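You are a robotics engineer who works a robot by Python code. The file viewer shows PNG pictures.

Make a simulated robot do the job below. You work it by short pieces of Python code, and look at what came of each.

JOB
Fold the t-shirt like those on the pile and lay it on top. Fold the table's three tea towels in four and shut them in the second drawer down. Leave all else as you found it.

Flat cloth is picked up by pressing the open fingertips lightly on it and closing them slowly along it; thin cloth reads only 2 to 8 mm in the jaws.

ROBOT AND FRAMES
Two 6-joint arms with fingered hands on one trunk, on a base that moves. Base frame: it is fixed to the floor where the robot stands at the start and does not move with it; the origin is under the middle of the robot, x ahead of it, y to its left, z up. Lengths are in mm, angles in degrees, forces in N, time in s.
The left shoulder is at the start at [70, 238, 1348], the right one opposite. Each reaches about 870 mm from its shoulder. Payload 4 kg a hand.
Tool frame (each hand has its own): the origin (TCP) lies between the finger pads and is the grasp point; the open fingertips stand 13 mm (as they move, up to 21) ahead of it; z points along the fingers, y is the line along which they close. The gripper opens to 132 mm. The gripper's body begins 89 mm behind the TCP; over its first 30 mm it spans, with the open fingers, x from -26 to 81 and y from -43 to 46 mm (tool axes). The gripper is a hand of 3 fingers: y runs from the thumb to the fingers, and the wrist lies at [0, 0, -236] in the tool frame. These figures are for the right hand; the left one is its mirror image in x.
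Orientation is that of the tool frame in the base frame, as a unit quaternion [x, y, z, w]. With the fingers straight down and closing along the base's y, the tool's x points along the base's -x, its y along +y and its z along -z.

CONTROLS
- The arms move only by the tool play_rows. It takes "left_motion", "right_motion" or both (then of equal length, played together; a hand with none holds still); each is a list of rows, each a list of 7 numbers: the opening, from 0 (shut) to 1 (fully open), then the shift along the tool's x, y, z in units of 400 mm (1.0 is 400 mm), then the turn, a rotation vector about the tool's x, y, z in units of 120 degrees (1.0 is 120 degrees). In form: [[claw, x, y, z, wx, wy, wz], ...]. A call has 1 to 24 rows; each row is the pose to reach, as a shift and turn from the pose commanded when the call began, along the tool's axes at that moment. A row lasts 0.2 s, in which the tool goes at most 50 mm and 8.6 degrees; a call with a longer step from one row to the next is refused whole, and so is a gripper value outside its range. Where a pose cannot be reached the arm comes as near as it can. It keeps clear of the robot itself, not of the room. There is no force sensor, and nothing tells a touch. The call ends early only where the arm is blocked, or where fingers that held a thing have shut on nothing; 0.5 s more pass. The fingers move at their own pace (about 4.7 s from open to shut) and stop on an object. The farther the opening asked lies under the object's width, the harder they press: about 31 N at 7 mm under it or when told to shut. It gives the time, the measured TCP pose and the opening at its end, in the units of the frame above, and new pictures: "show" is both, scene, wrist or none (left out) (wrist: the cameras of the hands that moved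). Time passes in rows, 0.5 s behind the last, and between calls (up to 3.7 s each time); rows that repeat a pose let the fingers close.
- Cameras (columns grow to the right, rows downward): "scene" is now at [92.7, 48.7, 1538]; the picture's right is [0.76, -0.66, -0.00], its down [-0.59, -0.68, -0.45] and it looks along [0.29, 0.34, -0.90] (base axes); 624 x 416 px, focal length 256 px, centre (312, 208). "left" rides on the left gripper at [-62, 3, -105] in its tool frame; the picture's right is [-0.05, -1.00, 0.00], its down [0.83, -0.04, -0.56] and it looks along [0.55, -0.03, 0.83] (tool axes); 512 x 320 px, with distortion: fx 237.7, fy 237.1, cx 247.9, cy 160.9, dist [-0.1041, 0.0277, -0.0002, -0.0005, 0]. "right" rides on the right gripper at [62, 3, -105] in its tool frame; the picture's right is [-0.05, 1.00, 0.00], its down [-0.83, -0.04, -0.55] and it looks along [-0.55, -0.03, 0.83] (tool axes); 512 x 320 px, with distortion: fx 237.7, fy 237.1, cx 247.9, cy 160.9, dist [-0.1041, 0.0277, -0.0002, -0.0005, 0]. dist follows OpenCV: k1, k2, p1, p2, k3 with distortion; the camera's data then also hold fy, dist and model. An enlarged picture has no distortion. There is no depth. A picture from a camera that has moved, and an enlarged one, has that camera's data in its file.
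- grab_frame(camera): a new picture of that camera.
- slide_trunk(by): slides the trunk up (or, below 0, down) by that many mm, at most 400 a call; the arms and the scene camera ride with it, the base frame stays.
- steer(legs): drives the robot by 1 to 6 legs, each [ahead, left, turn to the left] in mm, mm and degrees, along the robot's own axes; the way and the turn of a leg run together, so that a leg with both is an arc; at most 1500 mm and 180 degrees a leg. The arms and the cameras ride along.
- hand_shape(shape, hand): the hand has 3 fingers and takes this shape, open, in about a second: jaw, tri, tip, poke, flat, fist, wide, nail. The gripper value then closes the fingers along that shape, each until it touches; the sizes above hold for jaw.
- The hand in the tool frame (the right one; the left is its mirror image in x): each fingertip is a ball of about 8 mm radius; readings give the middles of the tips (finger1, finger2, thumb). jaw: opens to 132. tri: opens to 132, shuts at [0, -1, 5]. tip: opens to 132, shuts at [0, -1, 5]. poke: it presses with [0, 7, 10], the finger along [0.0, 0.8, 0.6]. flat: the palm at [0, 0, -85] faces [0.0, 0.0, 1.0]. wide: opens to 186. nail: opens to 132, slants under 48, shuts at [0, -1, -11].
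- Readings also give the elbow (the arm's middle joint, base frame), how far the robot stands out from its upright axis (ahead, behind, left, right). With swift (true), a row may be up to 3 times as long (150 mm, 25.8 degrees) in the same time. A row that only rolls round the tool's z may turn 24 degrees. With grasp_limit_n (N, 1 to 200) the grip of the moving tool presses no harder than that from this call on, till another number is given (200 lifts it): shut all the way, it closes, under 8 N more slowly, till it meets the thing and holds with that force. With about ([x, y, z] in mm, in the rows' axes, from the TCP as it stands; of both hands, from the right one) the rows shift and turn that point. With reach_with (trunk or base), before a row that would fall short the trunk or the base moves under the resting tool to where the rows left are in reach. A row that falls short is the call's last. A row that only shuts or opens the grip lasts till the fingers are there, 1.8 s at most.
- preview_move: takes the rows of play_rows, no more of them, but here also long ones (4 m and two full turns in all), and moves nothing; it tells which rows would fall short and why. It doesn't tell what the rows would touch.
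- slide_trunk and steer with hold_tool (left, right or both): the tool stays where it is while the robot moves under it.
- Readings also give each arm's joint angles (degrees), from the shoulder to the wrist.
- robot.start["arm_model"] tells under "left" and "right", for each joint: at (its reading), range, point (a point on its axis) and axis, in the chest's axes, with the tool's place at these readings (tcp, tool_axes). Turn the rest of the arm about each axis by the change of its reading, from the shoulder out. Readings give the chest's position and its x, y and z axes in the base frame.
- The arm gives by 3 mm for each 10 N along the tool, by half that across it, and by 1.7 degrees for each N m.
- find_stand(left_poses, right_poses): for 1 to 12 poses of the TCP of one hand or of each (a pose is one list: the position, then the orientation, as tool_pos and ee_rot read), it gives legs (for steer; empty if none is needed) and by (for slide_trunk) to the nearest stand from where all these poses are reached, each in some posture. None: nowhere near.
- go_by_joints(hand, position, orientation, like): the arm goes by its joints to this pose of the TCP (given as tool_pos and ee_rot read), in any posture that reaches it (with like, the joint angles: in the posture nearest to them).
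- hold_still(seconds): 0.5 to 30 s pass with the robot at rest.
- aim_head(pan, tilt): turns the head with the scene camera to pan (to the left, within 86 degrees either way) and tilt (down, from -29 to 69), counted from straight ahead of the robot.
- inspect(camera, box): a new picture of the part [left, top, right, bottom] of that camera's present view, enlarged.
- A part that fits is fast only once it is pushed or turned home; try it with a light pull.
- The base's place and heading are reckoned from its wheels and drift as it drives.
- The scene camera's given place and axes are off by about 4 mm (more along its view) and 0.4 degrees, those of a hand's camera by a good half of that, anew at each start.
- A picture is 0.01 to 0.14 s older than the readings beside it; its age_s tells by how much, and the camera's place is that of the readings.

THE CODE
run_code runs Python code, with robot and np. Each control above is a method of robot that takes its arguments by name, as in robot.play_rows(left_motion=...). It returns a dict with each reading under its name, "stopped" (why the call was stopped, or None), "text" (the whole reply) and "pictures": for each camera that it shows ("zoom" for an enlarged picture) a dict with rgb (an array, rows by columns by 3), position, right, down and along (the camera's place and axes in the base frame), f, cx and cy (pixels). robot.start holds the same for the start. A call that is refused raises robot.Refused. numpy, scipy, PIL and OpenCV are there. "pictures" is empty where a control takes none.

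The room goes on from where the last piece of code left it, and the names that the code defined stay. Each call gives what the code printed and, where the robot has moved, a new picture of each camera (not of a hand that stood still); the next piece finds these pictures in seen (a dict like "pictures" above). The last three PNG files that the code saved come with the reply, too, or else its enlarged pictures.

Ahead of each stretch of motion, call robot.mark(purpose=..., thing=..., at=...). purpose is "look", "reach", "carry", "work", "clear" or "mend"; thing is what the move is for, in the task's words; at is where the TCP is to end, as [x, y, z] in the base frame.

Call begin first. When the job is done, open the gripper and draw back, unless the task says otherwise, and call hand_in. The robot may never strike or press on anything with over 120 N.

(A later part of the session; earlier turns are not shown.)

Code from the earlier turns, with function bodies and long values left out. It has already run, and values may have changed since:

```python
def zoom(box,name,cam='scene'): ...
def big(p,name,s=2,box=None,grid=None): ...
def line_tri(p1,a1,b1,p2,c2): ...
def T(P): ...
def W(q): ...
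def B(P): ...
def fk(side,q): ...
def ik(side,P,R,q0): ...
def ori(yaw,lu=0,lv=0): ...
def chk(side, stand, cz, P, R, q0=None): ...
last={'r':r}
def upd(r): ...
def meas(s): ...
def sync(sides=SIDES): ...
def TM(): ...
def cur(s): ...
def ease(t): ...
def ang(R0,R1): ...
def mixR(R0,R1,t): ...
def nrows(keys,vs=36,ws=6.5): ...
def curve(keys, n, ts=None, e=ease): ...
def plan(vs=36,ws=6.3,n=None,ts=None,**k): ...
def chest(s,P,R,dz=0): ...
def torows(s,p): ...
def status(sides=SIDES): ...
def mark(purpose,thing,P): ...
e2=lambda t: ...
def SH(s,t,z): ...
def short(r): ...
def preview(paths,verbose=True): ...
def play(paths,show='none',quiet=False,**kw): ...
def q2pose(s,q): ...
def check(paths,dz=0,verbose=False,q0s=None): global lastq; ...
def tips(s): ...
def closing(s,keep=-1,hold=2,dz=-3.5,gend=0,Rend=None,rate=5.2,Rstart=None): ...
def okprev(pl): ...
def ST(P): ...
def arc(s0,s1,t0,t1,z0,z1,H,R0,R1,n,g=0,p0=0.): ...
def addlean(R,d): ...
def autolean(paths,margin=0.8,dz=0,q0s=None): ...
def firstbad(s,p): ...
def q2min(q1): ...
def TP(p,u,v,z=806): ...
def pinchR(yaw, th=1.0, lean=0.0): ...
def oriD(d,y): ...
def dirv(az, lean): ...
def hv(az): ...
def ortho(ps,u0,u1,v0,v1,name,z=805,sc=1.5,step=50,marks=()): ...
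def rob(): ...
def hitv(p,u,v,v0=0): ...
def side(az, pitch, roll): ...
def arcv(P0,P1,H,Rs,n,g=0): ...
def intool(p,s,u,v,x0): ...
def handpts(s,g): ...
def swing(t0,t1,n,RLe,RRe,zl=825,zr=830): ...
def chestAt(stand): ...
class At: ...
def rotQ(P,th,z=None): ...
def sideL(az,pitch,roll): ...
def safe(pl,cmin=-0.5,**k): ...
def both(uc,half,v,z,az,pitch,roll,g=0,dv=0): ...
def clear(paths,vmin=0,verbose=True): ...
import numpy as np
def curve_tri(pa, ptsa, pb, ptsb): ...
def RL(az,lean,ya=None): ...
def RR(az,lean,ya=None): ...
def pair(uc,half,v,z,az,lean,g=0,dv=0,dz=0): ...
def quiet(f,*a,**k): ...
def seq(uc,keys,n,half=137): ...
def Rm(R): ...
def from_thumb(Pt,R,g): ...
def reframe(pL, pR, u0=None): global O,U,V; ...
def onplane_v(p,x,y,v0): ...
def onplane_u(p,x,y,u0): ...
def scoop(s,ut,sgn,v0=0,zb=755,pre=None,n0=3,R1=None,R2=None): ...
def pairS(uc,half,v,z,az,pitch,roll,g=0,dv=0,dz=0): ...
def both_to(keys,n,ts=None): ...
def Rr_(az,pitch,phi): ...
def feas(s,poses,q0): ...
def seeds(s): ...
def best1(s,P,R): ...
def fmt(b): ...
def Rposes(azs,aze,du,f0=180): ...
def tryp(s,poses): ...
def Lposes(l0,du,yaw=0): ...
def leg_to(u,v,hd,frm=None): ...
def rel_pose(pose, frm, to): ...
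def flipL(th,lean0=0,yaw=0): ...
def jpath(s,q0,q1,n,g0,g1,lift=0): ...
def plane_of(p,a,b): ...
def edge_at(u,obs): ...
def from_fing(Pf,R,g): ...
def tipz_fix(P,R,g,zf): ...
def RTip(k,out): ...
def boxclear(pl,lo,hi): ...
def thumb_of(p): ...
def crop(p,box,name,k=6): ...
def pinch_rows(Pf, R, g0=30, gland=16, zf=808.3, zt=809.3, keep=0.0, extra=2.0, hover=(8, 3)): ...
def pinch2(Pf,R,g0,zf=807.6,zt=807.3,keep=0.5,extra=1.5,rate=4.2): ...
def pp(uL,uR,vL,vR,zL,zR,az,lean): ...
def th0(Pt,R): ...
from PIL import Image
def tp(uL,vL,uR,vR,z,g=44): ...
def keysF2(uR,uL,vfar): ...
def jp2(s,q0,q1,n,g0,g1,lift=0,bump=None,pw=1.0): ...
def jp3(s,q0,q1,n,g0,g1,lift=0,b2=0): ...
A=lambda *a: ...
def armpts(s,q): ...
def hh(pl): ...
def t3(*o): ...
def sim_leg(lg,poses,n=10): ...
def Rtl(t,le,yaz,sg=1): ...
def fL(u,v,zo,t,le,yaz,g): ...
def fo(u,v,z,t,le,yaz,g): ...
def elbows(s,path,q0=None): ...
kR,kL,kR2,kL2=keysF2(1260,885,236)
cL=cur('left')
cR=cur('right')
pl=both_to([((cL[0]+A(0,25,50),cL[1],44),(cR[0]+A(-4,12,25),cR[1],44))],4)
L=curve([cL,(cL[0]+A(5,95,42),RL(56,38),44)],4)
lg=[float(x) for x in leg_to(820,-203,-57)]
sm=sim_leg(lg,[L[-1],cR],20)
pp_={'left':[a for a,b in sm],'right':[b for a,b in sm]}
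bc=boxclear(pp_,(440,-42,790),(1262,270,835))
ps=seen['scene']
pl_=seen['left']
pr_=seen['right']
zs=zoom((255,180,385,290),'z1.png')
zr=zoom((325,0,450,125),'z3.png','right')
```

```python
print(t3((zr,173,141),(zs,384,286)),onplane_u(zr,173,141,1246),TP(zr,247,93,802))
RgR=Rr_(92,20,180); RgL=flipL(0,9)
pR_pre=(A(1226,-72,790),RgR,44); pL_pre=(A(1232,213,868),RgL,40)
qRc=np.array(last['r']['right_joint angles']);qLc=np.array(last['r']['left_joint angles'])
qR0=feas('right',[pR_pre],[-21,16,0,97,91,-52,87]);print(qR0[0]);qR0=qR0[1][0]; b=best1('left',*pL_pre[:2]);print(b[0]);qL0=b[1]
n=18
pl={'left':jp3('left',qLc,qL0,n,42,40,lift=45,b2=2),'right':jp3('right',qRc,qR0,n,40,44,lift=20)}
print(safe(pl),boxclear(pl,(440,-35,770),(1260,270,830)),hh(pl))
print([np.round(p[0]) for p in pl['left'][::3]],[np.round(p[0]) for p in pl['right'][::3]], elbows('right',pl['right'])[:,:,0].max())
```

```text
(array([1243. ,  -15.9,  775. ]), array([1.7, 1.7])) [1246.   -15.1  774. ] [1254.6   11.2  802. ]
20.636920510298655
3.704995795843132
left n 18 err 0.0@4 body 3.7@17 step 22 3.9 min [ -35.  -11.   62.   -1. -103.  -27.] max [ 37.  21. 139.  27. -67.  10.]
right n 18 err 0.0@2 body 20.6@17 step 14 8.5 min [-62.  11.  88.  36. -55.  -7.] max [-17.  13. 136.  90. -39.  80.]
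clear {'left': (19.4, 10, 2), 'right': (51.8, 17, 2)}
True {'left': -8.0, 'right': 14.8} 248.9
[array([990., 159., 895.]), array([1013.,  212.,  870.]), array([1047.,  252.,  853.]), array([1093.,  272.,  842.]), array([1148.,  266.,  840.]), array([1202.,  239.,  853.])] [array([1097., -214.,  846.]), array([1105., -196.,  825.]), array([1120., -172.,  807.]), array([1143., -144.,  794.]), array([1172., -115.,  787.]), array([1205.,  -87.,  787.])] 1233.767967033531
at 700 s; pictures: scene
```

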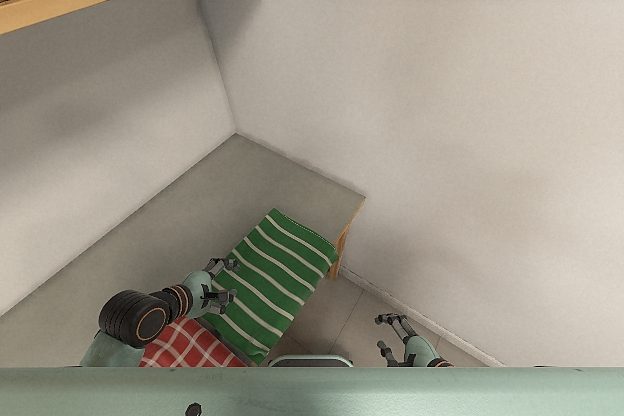

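```python
pR_pre=(A(1224,-62,792),RgR,48)
qR0=feas('right',[pR_pre],[-21,16,0,97,91,-52,87])[1][0]
n=19
pl={'left':jp3('left',qLc,qL0,n,42,40,lift=70,b2=2),'right':jp3('right',qRc,qR0,n,40,48,lift=20)}
bc=boxclear(pl,(440,-25,770),(1260,270,828));print(bc)
if safe(pl) and min(bc.values())>2:
    r=play(pl,show='wrist')
    zl=zoom((150,60,370,200),'z2.png','left')
    zr=zoom((150,20,370,200),'z3.png','right')
```

```text
{'left': 14.3, 'right': 14.1}
left n 19 err 0.0@12 body 3.7@18 step 20 3.7 min [ -35.  -11.   62.   -1. -103.  -27.] max [ 37.  22. 140.  27. -67.  11.]
right n 19 err 0.0@1 body 19.2@18 step 14 8.0 min [-62.  10.  88.  35. -55.  -7.] max [-16.  12. 136.  88. -39.  81.]
clear {'left': (40.3, 13, 2), 'right': (42.8, 18, 2)}
left at [1231.3  213.2  867.3] off [-0.7  0.2 -0.7] ang 0.3 gap 39.2 tips [[-12.5, 29.1, 6.7], [11.6, 28.2, 4.7], [-0.3, -29.2, 4.3]] q [36.5, -11.4, 0.0, 62.9, -1.3, -104.0, -27.0]
right at [1223.8  -61.7  791.8] off [-0.2  0.3 -0.2] ang 0.2 gap 46.8 tips [[11.8, 31.1, 4.5], [-12.3, 31.2, 4.5], [-0.3, -32.6, 4.9]] q [-16.9, 10.1, 0.0, 88.6, 88.1, -54.6, 81.2]
t 705.4 chest z 1311.9
at 705 s; pictures: scene, right, left, z2.png, z3.png
```

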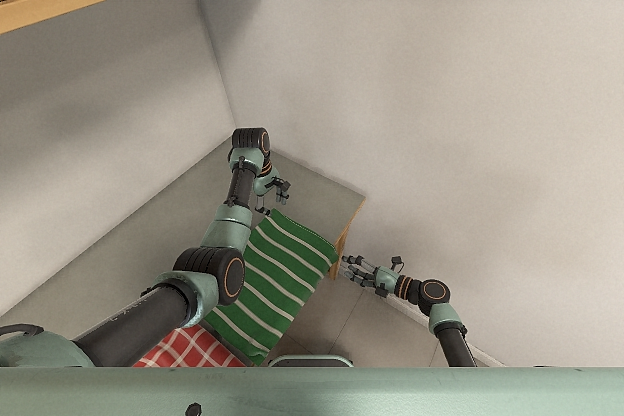

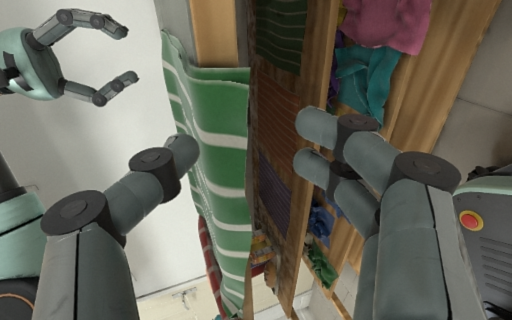

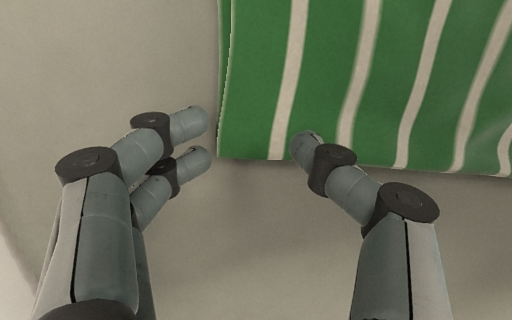

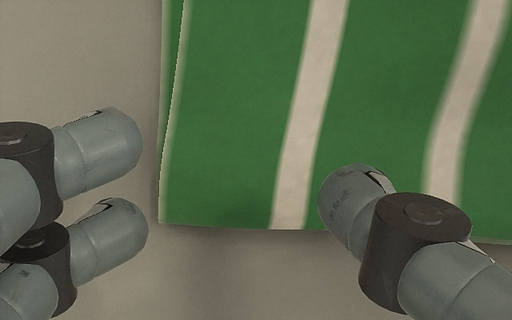

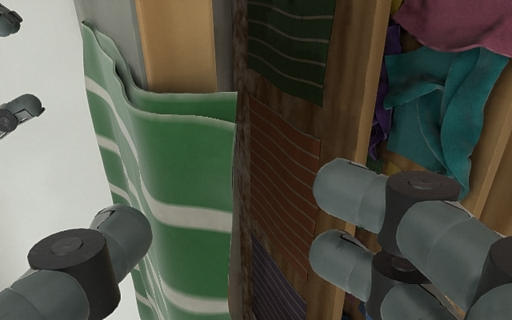

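```python
def unz(x,y,box,w=512,h=320):
    return x,y
print('top',t3((zr,235,122),(pr_,356,51)),onplane_u(zr,235,122,1244))
print('bottom',onplane_u(zr,237,93,1252),onplane_u(zr,237,93,1256))
print('table edge top',TP(zr,148,88,802),TP(zr,137,3,802),'bottom',TP(zr,217,88,769.5), 'on v=10',onplane_v(zr,148,88,10),onplane_v(zr,217,88,10))
print('far',t3((zl,158,222),(pl_,119,63)),[TP(zl,x,y,z) for x,y,z in [(158,222,812),(158,222,820),(158,130,804),(172,120,808),(162,3,804),(185,3,808),(300,230,815)]])
```

```text
top (array([1242.5,  -19. ,  775.4]), array([0.2, 0.2])) [1244.   -23.8  776.9]
bottom [1252.   -16.9  773.3] [1256.   -32.2  778.9]
table edge top [1253.1    2.3  802. ] [1280.7   -2.5  802. ] bottom [1246.    18.6  769.5] on v=10 [1251.4   10.   800.9] [1248.    10.   772.2]
far (array([1254.2,  242.7,  809.5]), array([1.3, 1.3])) [array([1253.7,  242.9,  812. ]), array([1252.8,  239.3,  820. ]), array([1254.5,  212. ,  804. ]), array([1249.4,  207.4,  808. ]), array([1253.2,  172. ,  804. ]), array([1245.9,  171.5,  808. ]), array([1203.7,  242.2,  815. ])]
at 705 s; pictures: none, as the robot has not moved
```

```python
for le in (5,6.5,8):
    RgL=flipL(0,le)
    pin=pinch2((1264,222),RgL,36,zf=809.3,zt=810.0,keep=0.4,extra=1.5,rate=4.2)
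    L=curve([cur('left'),pin[0]],4)+pin[1:]+[pin[-1]]
    if check({'left':L}) and feas('left',L,last['r']['left_joint angles'])[0]>0.8: break
print(le)
Rr=curve([cur('right'),from_fing((1222,-25,758),RgR,48),from_fing((1222,-3,760),RgR,48)],6)
for i in range(1,11):
    k=i/10; Rr.append(from_fing((1222,-3-3*k,760+38*min(1,k*1.2)),RgR,48*(1-k)))
Rr+=[Rr[-1]]*2
pl={'left':L,'right':Rr}; print(len(L),len(Rr))
sh=lambda p:[(P-A(0,9,0),R,g) for P,R,g in p]
print(clear({'right':sh(Rr)}),[np.round(thumb_of(p)) for p in Rr[4:]])
if safe(pl,cmin=-9):
    r=play({s:p[:6] for s,p in pl.items()},show='wrist')
    zl=zoom((140,80,360,220),'z2.png','left')
    zr=zoom((150,60,380,205),'z3.png','right')
    print(tips('left'),tips('right'))
```

```text
left n 18 err 0.0@1 body 3.3@2 step 13 1.2 min [  36.  -11.   52.   -4. -102.  -27.] max [ 37. -11.  61.  -2. -92. -27.]
5
18 18
clear {'right': (4.4, 7, 0)}
{'right': (4.4, 7, 0)} [array([1221.,   10.,  820.]), array([1221.,   18.,  821.]), array([1221.,   16.,  821.]), array([1221.,   14.,  822.]), array([1221.,   12.,  822.]), array([1221.,   11.,  822.]), array([1222.,    9.,  822.]), array([1222.,    7.,  822.]), array([1222.,    5.,  822.]), array([1222.,    3.,  822.]), array([1222.,    1.,  819.]), array([1222.,   -1.,  814.]), array([1222.,   -1.,  814.]), array([1222.,   -1.,  814.])]
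left n 18 err 0.0@1 body 3.3@2 step 13 1.2 min [  36.  -11.   52.   -4. -102.  -27.] max [ 37. -11.  61.  -2. -92. -27.]
right n 18 err 0.0@14 body 10.4@5 step 13 0.0 min [-16.   1.  84.  77. -56.  81.] max [-11.   9.  90.  87. -55.  87.]
clear {'left': (-3.2, 17, 0), 'right': (-4.4, 7, 0)}
left at [1237.7  222.6  815.6] off [-0.3  0.1  1.5] ang 0.2 gap 36.0 tips [[-12.6, 26.4, 5.2], [12.1, 26.5, 5.6], [0.4, -27.4, 4.3]] q [37.1, -11.2, 0.0, 52.6, -4.1, -92.3, -27.0]
right at [1220.5    3.3  792.2] off [-1.3  0.1  0.4] ang 0.2 gap 46.8 tips [[11.8, 31.1, 4.5], [-12.3, 31.2, 4.5], [-0.3, -32.6, 4.9]] q [-11.3, 1.1, 0.0, 84.9, 77.6, -54.9, 83.6]
t 707.1 chest z 1312.1
[[1264.2  209.6  811.7]
 [1264.2  234.2  809.1]
 [1210.3  222.5  811.1]] [[1232.6   -2.8  761.5]
 [1208.5   -3.7  761.3]
 [1219.6   19.1  821.1]]
at 707 s; pictures: scene, right, left, z2.png, z3.png
```

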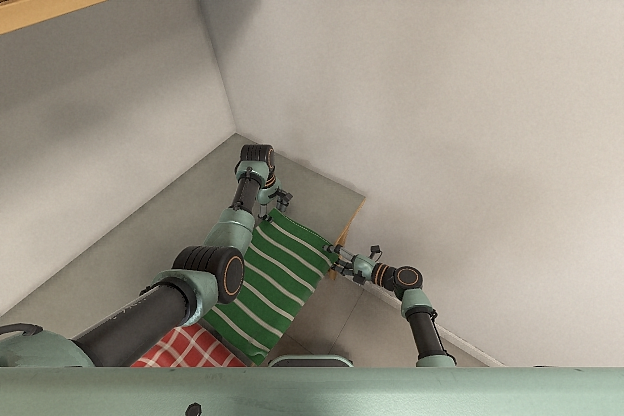

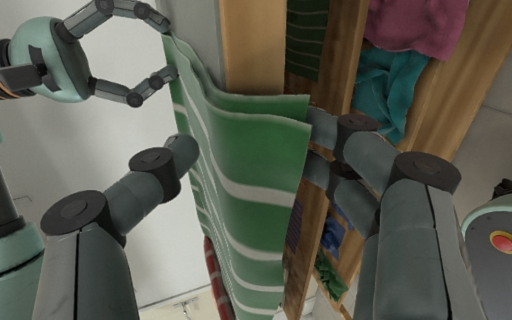

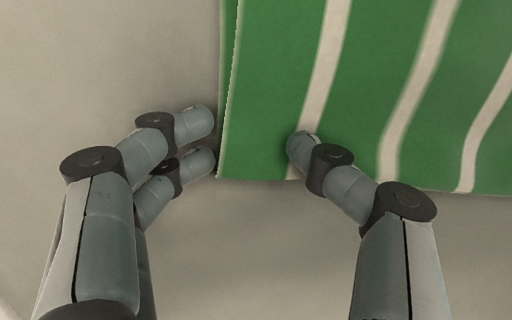

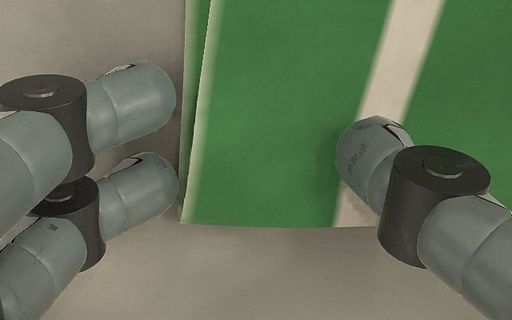

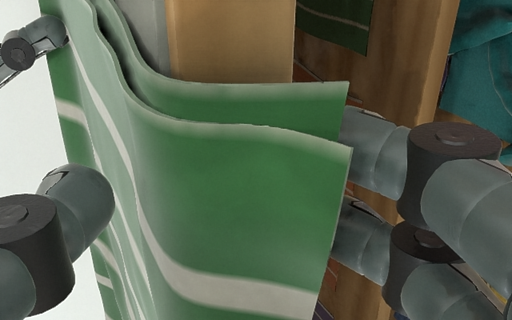

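```python
Rr=[]
for i in range(1,11):
    k=i/10; e=min(1,k*1.15); Rr.append(from_fing((1222,-3-16*np.sin(e*np.pi/2),761+34*e),RgR,48*(1-k)))
Rr+=[Rr[-1]]*2
pl={'left':L[6:],'right':Rr}
if safe(pl,cmin=-6):
    r=play(pl,show='wrist',grasp_limit_n=14)
    zl=zoom((140,80,360,220),'z2.png','left')
    zr=zoom((150,60,380,205),'z3.png','right')
    print(tips('left'),tips('right'))
```

```text
left n 12 err 0.0@1 body 3.5@9 step 0 0.0 min [ 37. -11.  52.  -4. -92. -27.] max [ 37. -11.  53.  -4. -92. -27.]
right n 12 err 0.0@1 body 10.9@0 step 4 0.0 min [-14.   2.  85.  78. -55.  84.] max [-11.   5.  90.  80. -55.  86.]
clear {'left': (-3.2, 11, 0), 'right': (-0.1, 0, 0)}
left at [1234.7  222.8  813.2] off [0.3 0.4 0.5] ang 0.2 gap 0.0 tips [[-11.9, 2.7, 3.2], [12.1, 3.0, 3.7], [-0.1, -0.7, -0.5]] q [36.4, -11.1, 0.0, 53.6, -4.1, -92.5, -27.3]
right at [1221.1  -20.4  804.5] off [-1.   0.5  0.3] ang 0.2 gap 0.0 tips [[13.1, 7.5, 5.8], [-12.9, 6.4, 7.1], [0.6, -9.1, 5.2]] q [-14.3, 4.4, 0.0, 89.8, 79.8, -55.3, 85.8]
t 710.4 chest z 1312.0
[[1237.5  210.7  811.1]
 [1237.7  234.6  808.4]
 [1234.   222.8  813.7]] [[1234.1  -17.1  795.5]
 [1208.1  -16.4  796. ]
 [1221.4  -12.4  811.2]]
at 711 s; pictures: scene, right, left, z2.png, z3.png
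```

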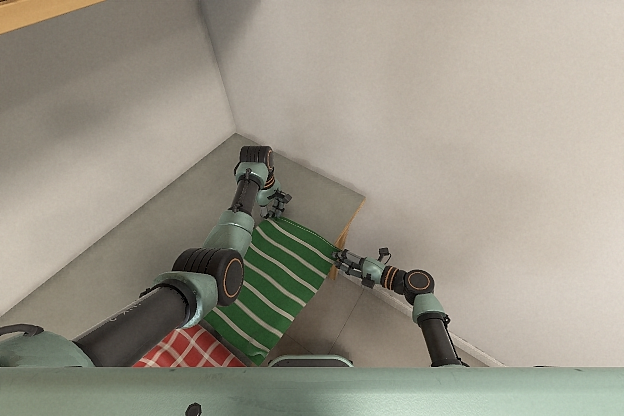

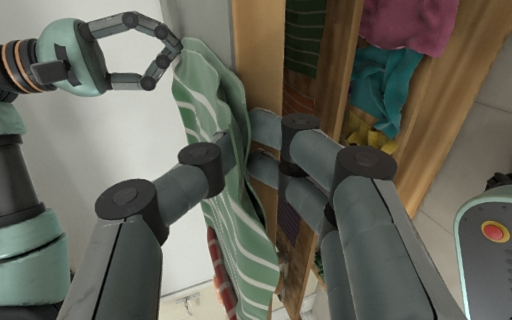

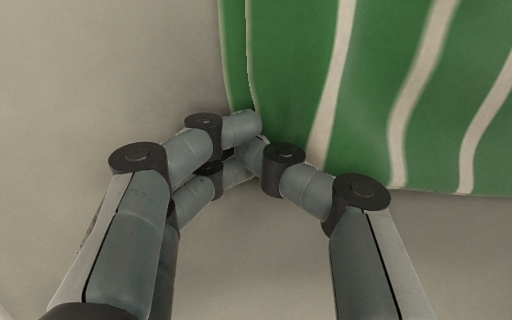

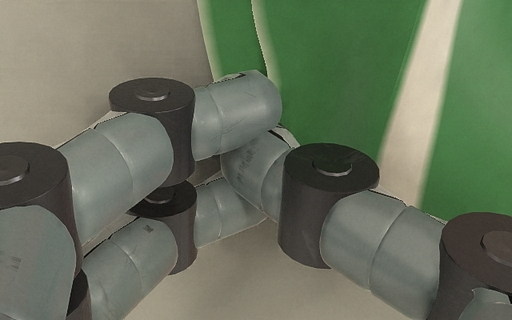

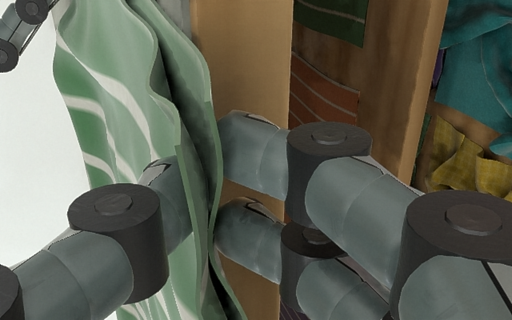

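```python
c=cur('left')
L=[(c[0]+A(1,0,9),c[1],4),(c[0]+A(2,0,19),c[1],9)]
L+=curve([L[-1],(c[0]+A(-4,0,32),c[1],50)],7,e=lambda t:t)
mark('mend','green tea towel, far right corner',L[-1][0])
if safe({'left':L},cmin=-3):
    r=play({'left':L},show='wrist')
    zl=zoom((130,40,390,210),'z2.png','left')
    zr=zoom((140,0,260,110),'z3.png','right')
```

```text
left n 9 err 0.0@1 body 2.6@8 step 10 0.0 min [ 35. -12.  55.  -5. -99. -28.] max [ 37. -11.  61.  -4. -94. -27.]
clear {'left': (5.8, 0, 0)}
left at [1229.5  222.5  843.9] off [-0.9  0.1 -0.8] ang 0.3 gap 48.8 tips [[-11.7, 32.9, 4.7], [12.1, 32.8, 4.7], [0.0, -33.8, 3.6]] q [34.9, -11.5, 0.0, 61.6, -4.6, -99.1, -27.8]
t 713.0 chest z 1311.9
at 713 s; pictures: scene, left, z2.png, z3.png
```

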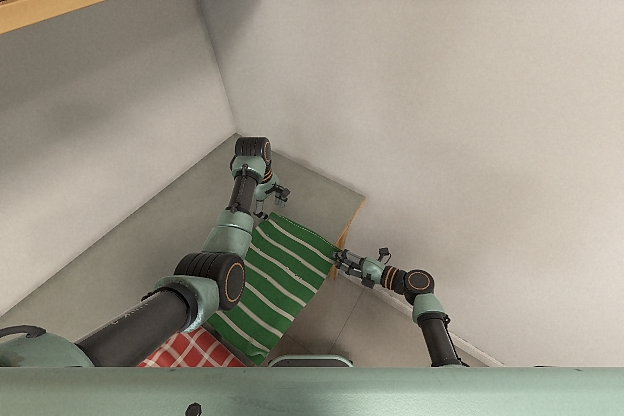

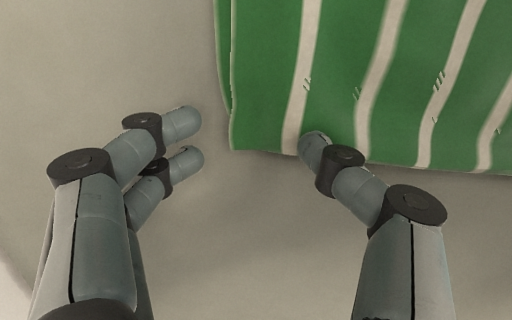

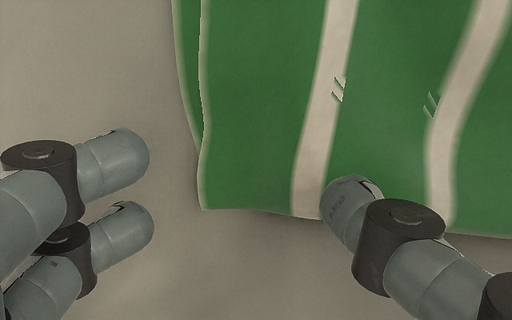

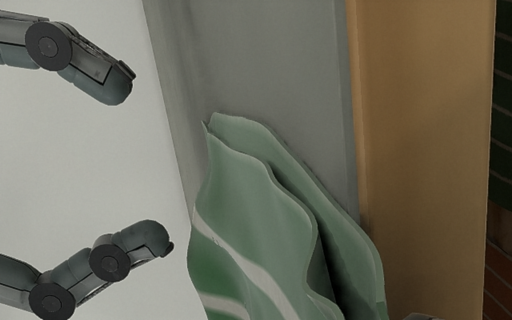

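```python
print([TP(zl,x,y,z) for x,y,z in [(202,209,812),(197,170,808),(190,130,804),(203,130,812),(176,50,804),(200,50,815),(300,218,812)]])
print(t3((zl,202,209),(zr,204,122)))
```

```text
[array([1240. ,  239.1,  812. ]), array([1242.3,  225.3,  808. ]), array([1245.3,  211.8,  804. ]), array([1240.2,  209.3,  812. ]), array([1250.1,  185.4,  804. ]), array([1241.5,  183.9,  815. ]), array([1202.9,  240.9,  812. ])]
(array([1241.9,  242.7,  805.2]), array([1.6, 1.6]))
at 713 s; pictures: none, as the robot has not moved
```

```python
RgL=flipL(0,4)
pin=pinch2((1256,221),RgL,47,zf=807.8,zt=807.8,keep=0.18,extra=1.2,rate=4.2)
L=curve([cur('left'),pin[0]],3)+pin[1:]
if safe({'left':L},cmin=-5.5):
    mark('reach','green tea towel, far right corner',L[-1][0])
    r=play({'left':L},show='wrist',grasp_limit_n=14)
    zl=zoom((140,80,360,220),'z2.png','left')
    zr=zoom((140,0,260,110),'z3.png','right')
    print(tips('left'))
```

```text
left n 19 err 0.0@3 body 1.7@16 step 9 0.5 min [ 30. -12.  59.  -6. -98. -29.] max [ 34. -11.  64.  -5. -93. -28.]
clear {'left': (-4.2, 18, 0)}
left at [1212.1  222.1  814.4] off [2.7 0.7 2.9] ang 0.7 gap 8.8 tips [[-12.0, 6.9, 3.5], [12.3, 10.7, 3.7], [0.0, -6.2, -0.1]] q [29.8, -10.9, 0.0, 64.7, -5.3, -95.4, -29.1]
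t 717.1 chest z 1312.0
[[1219.   209.9  811.9]
 [1222.9  234.1  810.2]
 [1205.9  222.1  814.3]]
at 719 s; pictures: scene, left, z2.png, z3.png
```

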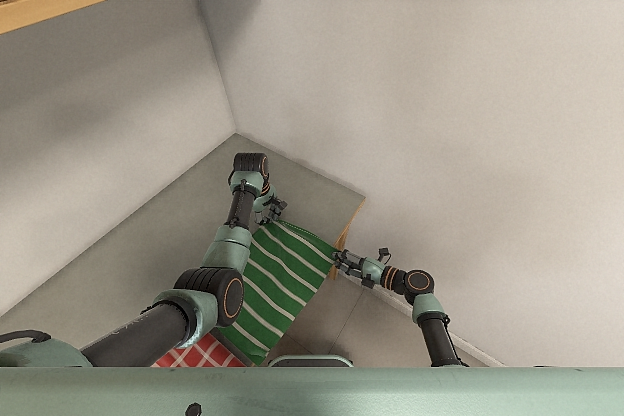

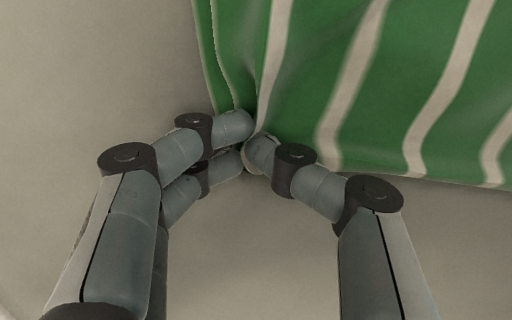

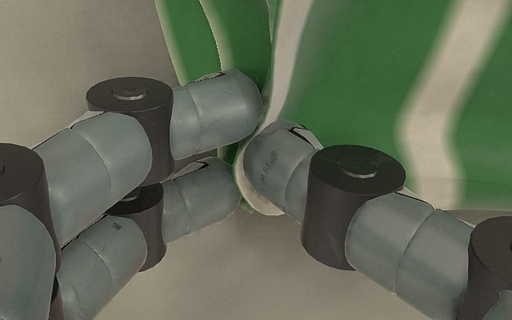

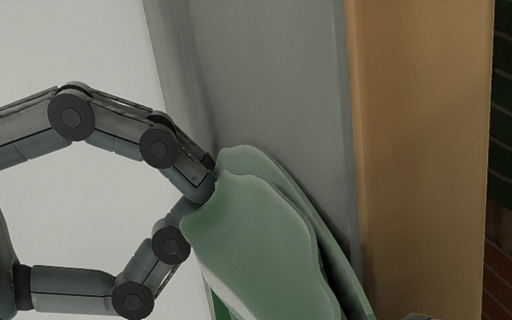

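```python
keys=[((A(1208,222,835),flipL(5,7),0),(A(1218,-20,828),Rr_(94,20,166),0)),
      ((A(1196,221,866),flipL(15,10),0),(A(1205,-18,862),Rr_(98,22,134),0)),
      ((A(1172,221,900),flipL(26,11),0),(A(1178,-16,900),Rr_(104,24,88),0))]
pl=both_to(keys,15)
if safe(pl,cmin=-3):
    mark('work','green tea towel, second fold',(905,0,829))
    r=play(pl,show='wrist')
    z=zoom((200,150,400,370),'z1.png')
```

```text
left n 15 err 0.0@9 body 2.0@0 step 7 2.2 min [  13.  -10.   66.   -4. -100.  -31.] max [ 29.   2. 101.  26. -96. -29.]
right n 15 err 0.0@6 body 12.5@14 step 9 8.1 min [-16.   3.  91.  66. -73.  12.] max [-14.   5. 111.  79. -56.  83.]
clear {'left': (1.2, 0, 0), 'right': (10.1, 0, 0)}
left at [1171.5  221.8  899.3] off [-0.5  0.8 -0.7] ang 0.1 gap 2.8 tips [[-11.9, 5.8, 3.9], [12.3, 6.4, 4.0], [-0.2, -6.0, 1.7]] q [13.0, 1.5, 0.0, 101.2, 25.3, -97.6, -29.6]
right at [1176.   -15.4  899.8] off [-2.   0.6 -0.2] ang 0.2 gap 0.0 tips [[11.9, 5.6, 6.2], [-12.5, 5.7, 7.1], [1.3, -8.1, 5.1]] q [-16.0, 3.3, 0.0, 111.6, 65.9, -73.2, 12.0]
t 726.8 chest z 1311.9
at 727 s; pictures: scene, right, left, z1.png
```

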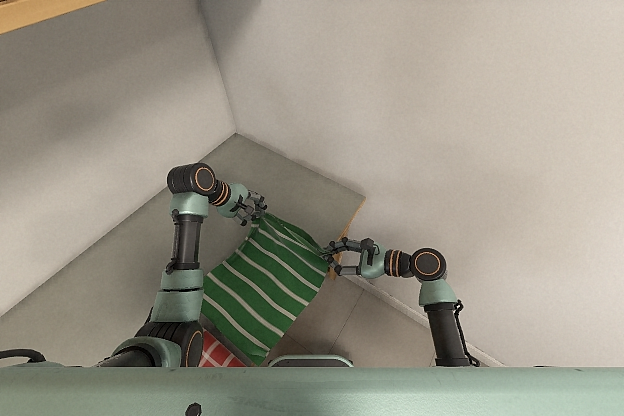

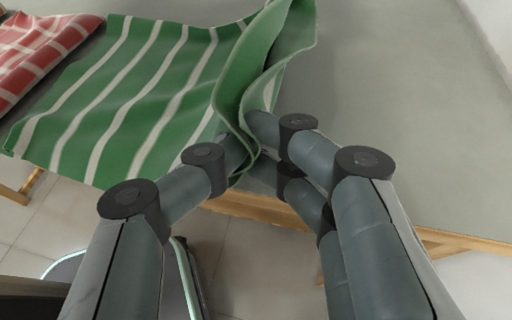

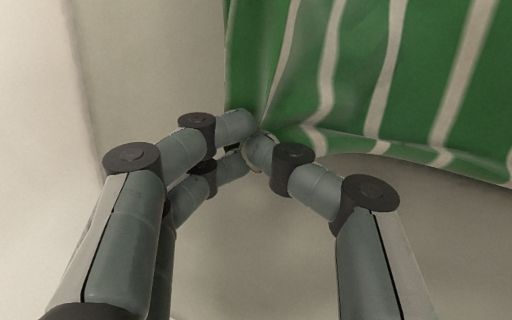

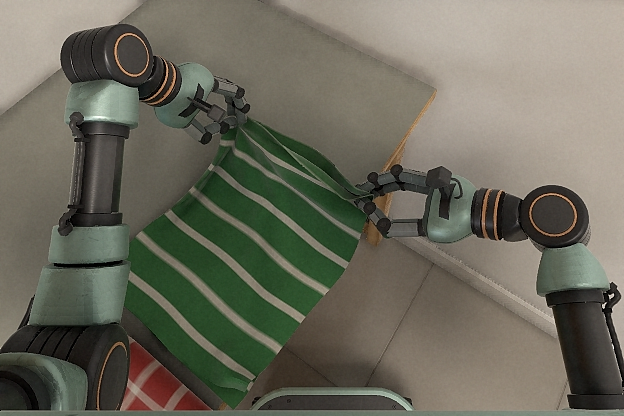

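```python
u0,v0,h0=rob()
lg=[float(x) for x in leg_to(u0-185,v0+10,h0)]; print(lg)
r=upd(robot.steer(legs=[lg])); sync(); print(r['stopped'],rob()); status()
```

```text
[-147.0933396797735, 112.64346151397683, 0.0]
None (np.float64(630.7804585422325), np.float64(-188.24346639611733), np.float64(-56.04931744128186))
left at [986.8 236.  899. ] off [0. 0. 0.] ang 0.0 gap 2.8 tips [[-11.9, 5.8, 3.9], [12.3, 6.4, 4.0], [-0.2, -6.0, 1.7]] q [12.9, 1.6, 0.0, 101.3, 25.4, -97.6, -29.6]
right at [992.2  -0.8 899.9] off [0. 0. 0.] ang 0.0 gap 0.0 tips [[11.9, 5.6, 6.2], [-12.5, 5.7, 7.1], [1.3, -8.1, 5.1]] q [-15.9, 3.2, 0.0, 111.6, 65.9, -73.3, 12.2]
t 729.1 chest z 1311.9
at 729 s; pictures: scene, right, left
```

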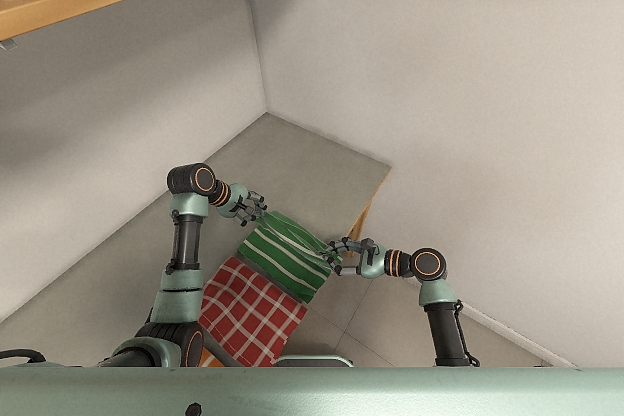

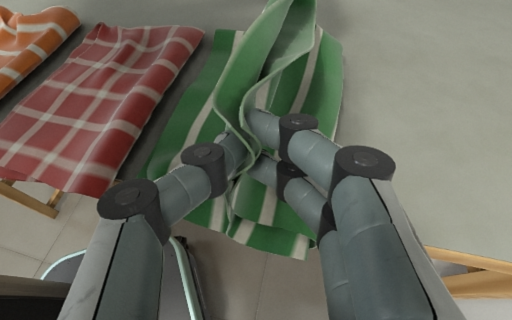

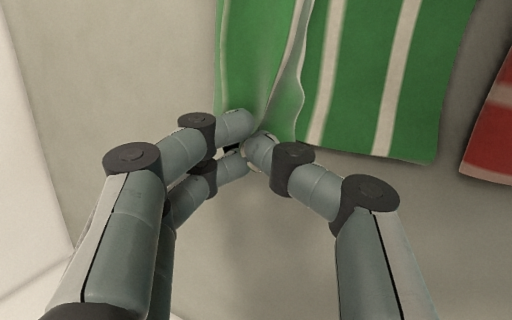

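```python
ps=seen['scene'];pl_=seen['left'];pr_=seen['right']
zs=zoom((220,190,370,320),'z1.png')
zr=zoom((100,10,380,270),'z3.png','right')
zl=zoom((280,0,512,190),'z2.png','left')
print('far left corner',TP(pl_,435,164,808),TP(pl_,445,100,805),TP(pl_,474,10,805),'closed edge',TP(pl_,310,146,812),'red',TP(pl_,459,170,818),TP(pl_,497,70,818))
print('edge, right cam',TP(pr_,60,193,802),TP(pr_,425,247,802),TP(pr_,505,260,802))
```

```text
far left corner [877.7 252.5 808. ] [884.1 207.3 805. ] [884.5 153.  805. ] closed edge [970.2 256.  812. ] red [865.7 250.5 818. ] [867.2 186.3 818. ]
edge, right cam [808.8 -26.1 802. ] [1142.6    2.8  802. ] [1209.1    5.9  802. ]
at 729 s; pictures: z1.png, z3.png, z2.png
```

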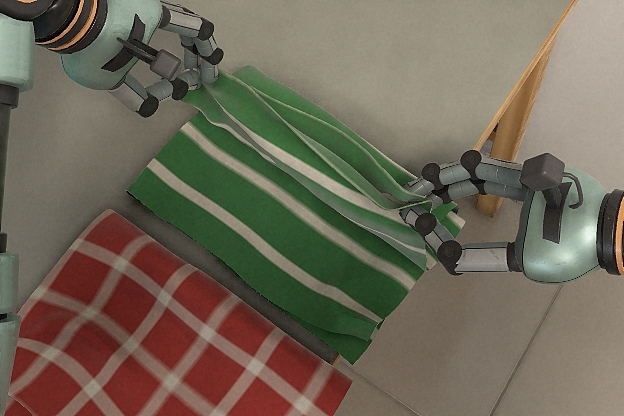

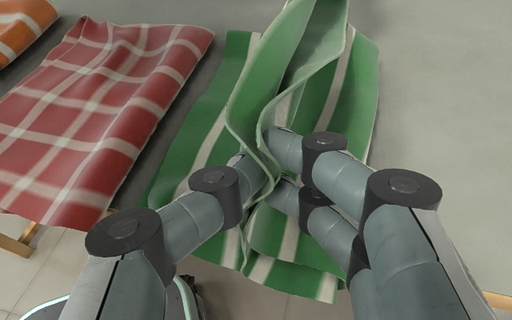

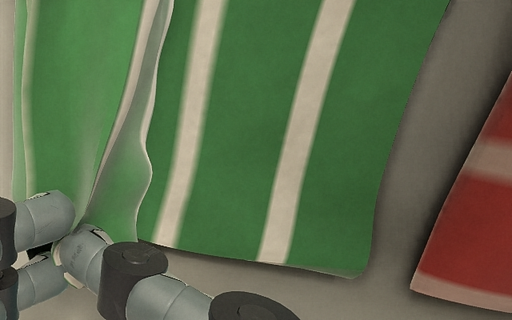

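```python
print('near-left',TP(zs,353,364,802),'edge',TP(zs,334,362,802),TP(zs,476,150,802))
fin=((A(922,233,836),flipL(32,12),0),(A(908,0,833),Rr_(117,27,22),0))
pl=both_to([((A(952,234,872),flipL(30,12),0),(A(942,0,870),Rr_(110,26,55),0)),fin],11)
print(boxclear(pl,(660,-25,795),(868,260,832)))
if safe(pl):
    r=play(pl,show='wrist')
    zs=zoom((215,190,365,320),'z1.png');zl=zoom((150,0,390,190),'z2.png','left');zr=zoom((160,60,400,210),'z3.png','right')
```

```text
near-left [879.3  -5.6 802. ] edge [871.7   8.5 802. ] [1113.4   10.2  802. ]
{'left': 9.7, 'right': 22.0}
left n 11 err 0.0@4 body 11.9@0 step 10 1.0 min [ -2.   2. 102.  27. -97. -34.] max [ 12.  12. 105.  39. -80. -30.]
right n 11 err 0.0@6 body 3.1@10 step 12 8.2 min [-19.  -6. 103.  58. -82. -70.] max [-16.   2. 111.  65. -74.   7.]
clear {'left': (18.2, 10, 2), 'right': (14.2, 10, 2)}
left at [921.8 233.3 836.1] off [-0.2  0.3  0.1] ang 0.2 gap 2.8 tips [[-11.9, 5.8, 3.9], [12.3, 6.4, 4.0], [-0.2, -6.0, 1.7]] q [-2.5, 12.2, 0.0, 104.4, 39.5, -80.6, -34.1]
right at [907.7   1.1 833.3] off [-0.3  1.1  0.3] ang 0.4 gap 0.0 tips [[11.9, 5.6, 6.2], [-12.2, 5.8, 7.1], [0.6, -7.5, 4.5]] q [-18.7, -5.9, 0.0, 103.2, 58.1, -82.4, -70.8]
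t 731.8 chest z 1312.0
at 732 s; pictures: scene, right, left, z1.png, z2.png, z3.png
```

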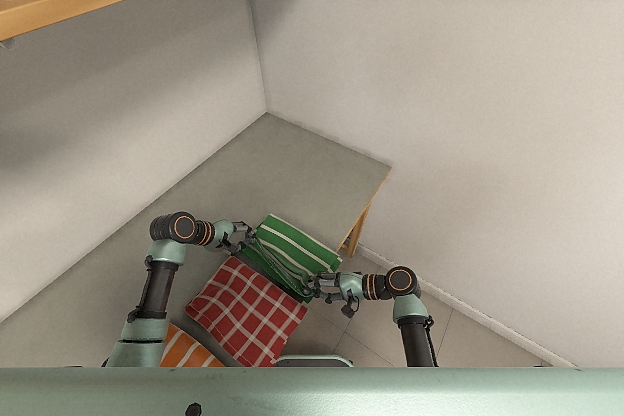

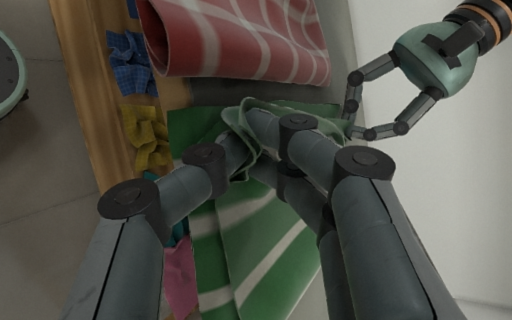

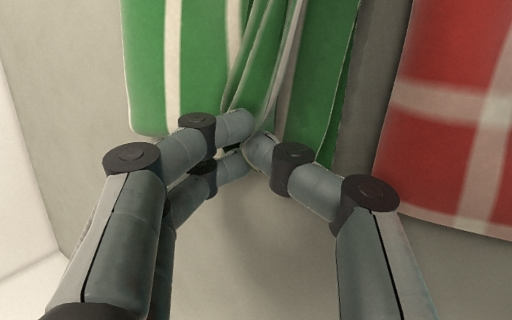

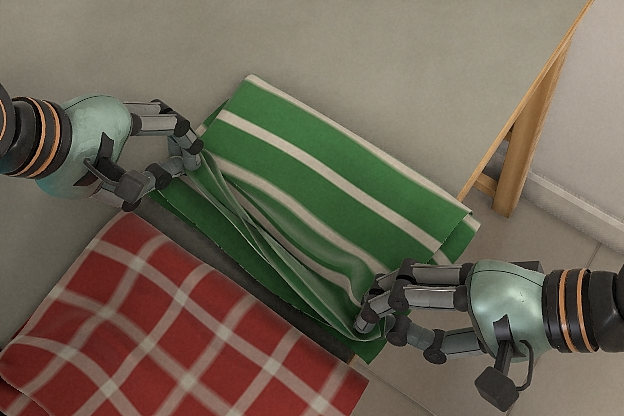

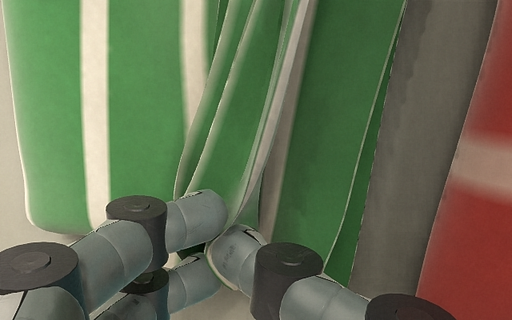

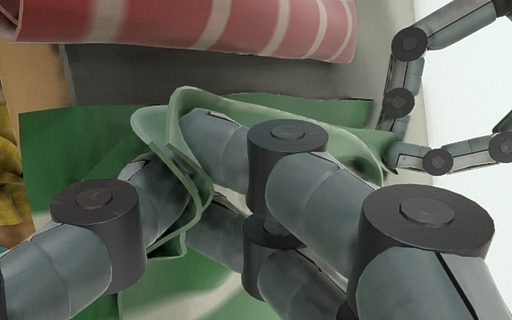

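```python
cL=cur('left');cR=cur('right')
Pf0=cL[0]+cL[1]@A(0,8,5); print(Pf0)
L=[from_fing(Pf0+A(-1,-2,0),flipL(30,12),5),from_fing(Pf0+A(-4,-4,-1),flipL(26,12),10),from_fing(Pf0+A(-10,-4,-3),flipL(21,12),13),from_fing(Pf0+A(-18,-4,-4),flipL(16,12),13),from_fing(Pf0+A(-26,-4,-3),flipL(10,12),13),from_fing(Pf0+A(-33,-4,2),flipL(6,12),13)]
L+=curve([L[-1],from_fing(Pf0+A(-42,-5,20),flipL(8,12),16),from_fing(Pf0+A(-48,-12,50),flipL(14,12),24)],4)
Rr=curve([cR,(A(905,-12,829),Rr_(117,27,12),0)],6); Rr+=[Rr[-1]]*4
pl={'left':L,'right':Rr}
bc=boxclear(pl,(660,-25,795),(868,260,830));print(bc,[np.round(thumb_of(p)) for p in L])
if safe(pl):
    mark('clear','green tea towel',L[-1][0])
    r=play(pl,show='wrist')
    zs=zoom((215,190,365,320),'z1.png');zl=zoom((130,0,390,210),'z2.png','left')
```

```text
[931.4 232.  836.1]
{'left': -1.9, 'right': 16.7} [array([911., 230., 826.]), array([903., 228., 824.]), array([893., 228., 823.]), array([884., 228., 825.]), array([876., 228., 829.]), array([868., 228., 836.]), array([862., 228., 845.]), array([853., 226., 857.]), array([847., 223., 869.]), array([843., 220., 877.])]
left n 10 err 0.0@9 body 13.3@5 step 15 6.0 min [  -2.    4.  101.   18. -110.  -33.] max [  7.  12. 115.  37. -83. -23.]
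right n 10 err 0.0@3 body 3.5@0 step 3 2.0 min [-20.  -6. 103.  58. -82. -81.] max [-19.  -4. 104.  60. -82. -72.]
clear {'left': (13.4, 2, 2), 'right': (13.2, 2, 2)}
left at [862.2 221.2 886.4] off [-0.6  0.2  0.4] ang 0.2 gap 22.8 tips [[-12.2, 18.8, 5.8], [11.8, 20.1, 5.2], [0.2, -20.6, 4.2]] q [0.8, 11.6, 0.0, 115.9, 31.0, -108.6, -22.9]
right at [904.5 -11.4 829.1] off [-0.5  0.6  0.1] ang 0.3 gap 0.0 tips [[11.9, 5.6, 6.2], [-11.8, 5.2, 7.3], [0.6, -7.5, 4.5]] q [-20.3, -4.4, 0.0, 103.9, 59.4, -81.7, -81.3]
t 734.5 chest z 1311.9
at 734 s; pictures: scene, right, left, z1.png, z2.png
```

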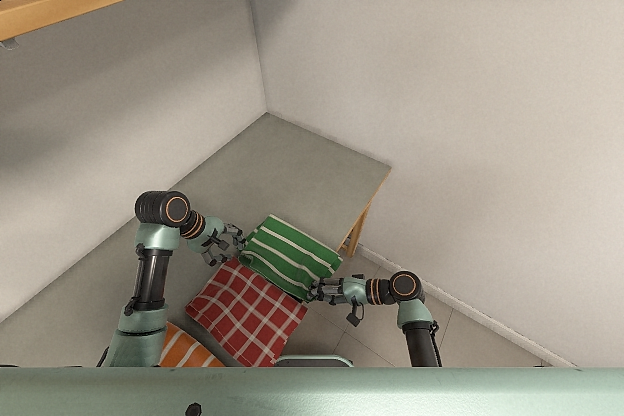

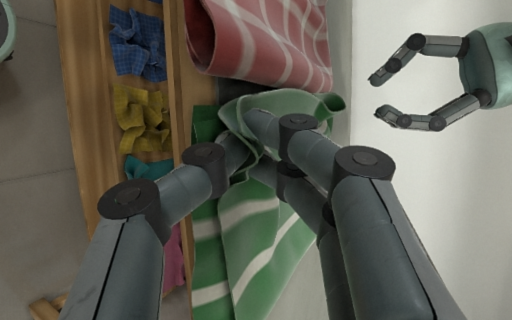

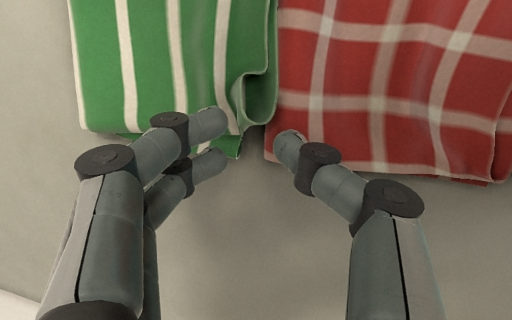

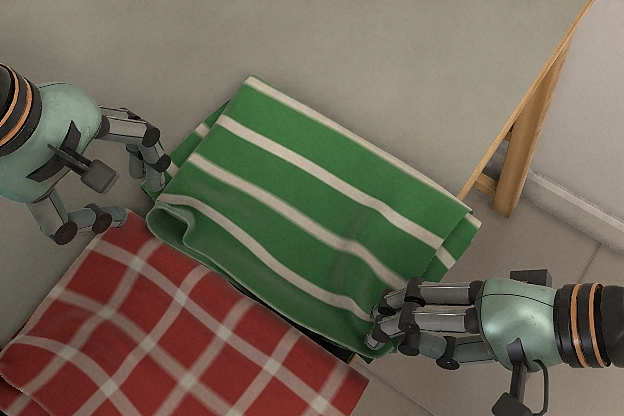

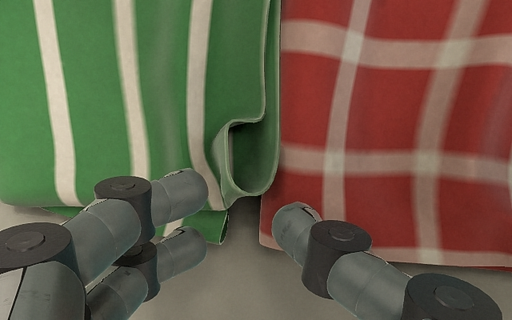

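```python
cR=cur('right'); tR=thumb_of(cR)
Rr=[from_thumb(tR+A(0,0,0),cR[1],5),from_thumb(tR+A(0,0,0),cR[1],10),from_thumb(tR+A(0,-1,-1),cR[1],15),from_thumb(tR+A(1,-3,-2),cR[1],20),from_thumb(tR+A(3,-9,-3),cR[1],25)]
Rr+=curve([Rr[-1],from_thumb(tR+A(14,-34,-4),cR[1],32),from_thumb(tR+A(35,-70,12),cR[1],40)],5)
if safe({'right':Rr}):
    mark('clear','green tea towel',Rr[-1][0])
    r=play({'right':Rr},show='wrist')
    zs=zoom((215,190,365,320),'z1.png')
    ortho(zs,830,1110,-60,290,'o1.png',z=815,sc=2.2,step=20)
    zr=zoom((150,30,390,290),'z3.png','right')
```

```text
right n 10 err 0.0@0 body 4.4@2 step 17 0.0 min [-22.  -5. 104.  59. -82. -81.] max [-20.  12. 110.  74. -79. -75.]
clear {'right': (13.8, 2, 2)}
right at [939.2 -72.3 858.4] off [-0.5 -0.1 -0. ] ang 0.3 gap 40.0 tips [[12.1, 28.0, 4.7], [-12.5, 28.7, 5.5], [-0.1, -28.4, 3.7]] q [-22.4, 11.6, 0.0, 110.1, 73.6, -78.9, -75.5]
t 736.8 chest z 1311.9
at 737 s; pictures: scene, right, z1.png, o1.png, z3.png
```

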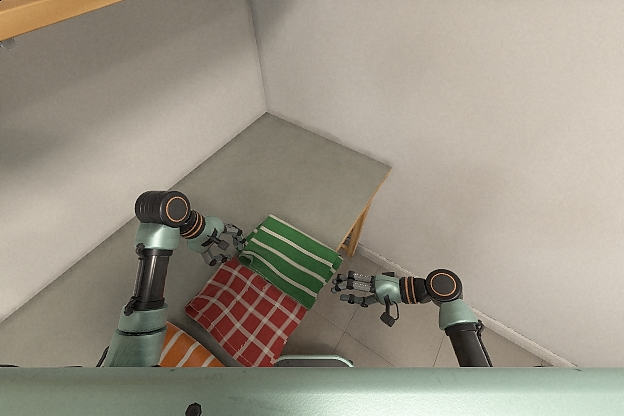

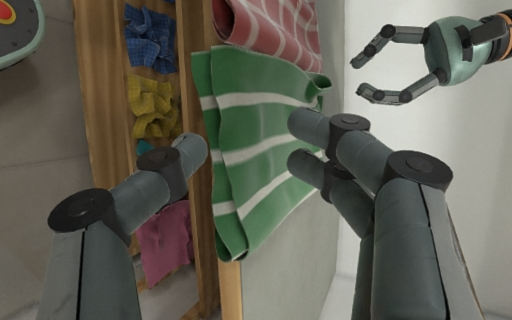

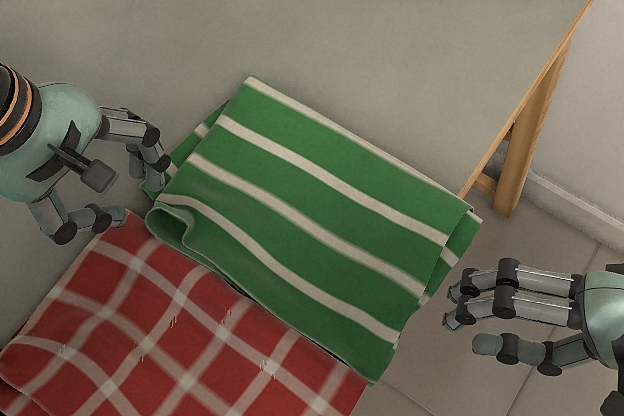

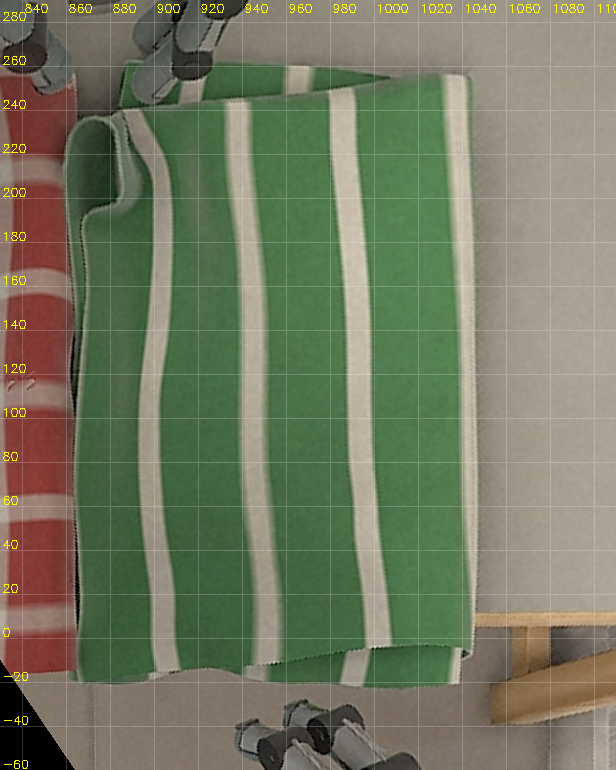

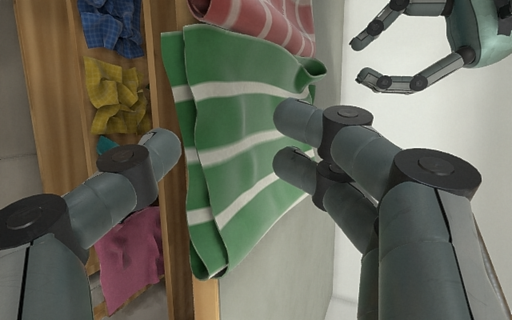

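```python
mark('look','second drawer',cur('right')[0])
r=upd(robot.aim_head(pan=-86,tilt=33)); sync()
pD1=r['pictures']['scene']
Image.fromarray(pD1['rgb']).resize((1248,832),Image.LANCZOS).save('s.png')
```

```text
at 739 s; pictures: scene, s.png
```

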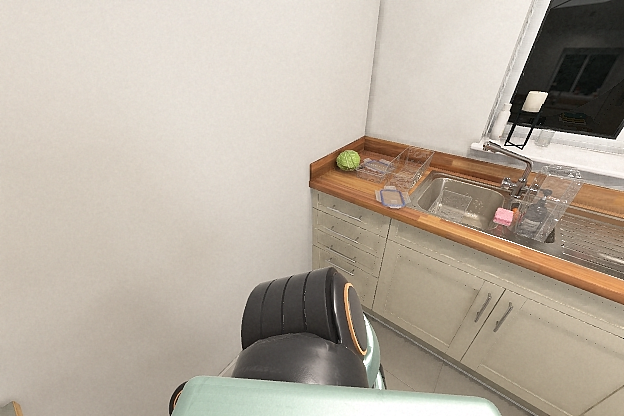

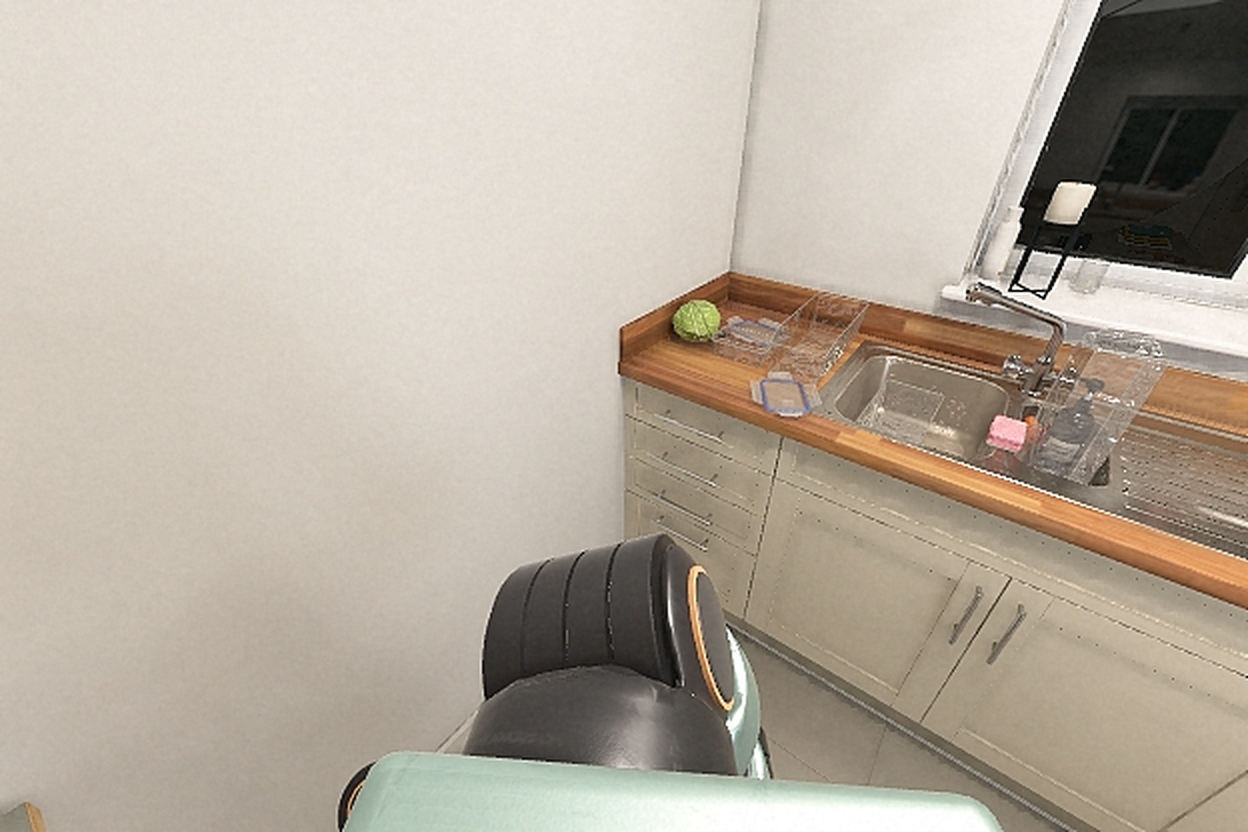

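```python
zd1=zoom((300,175,410,320),'z1.png')
zd2=zoom((305,205,395,265),'z2.png')
print(T(zd1['position']))
```

```text
[ 730.3 -228.8 1544.3]
at 739 s; pictures: z1.png, z2.png
```

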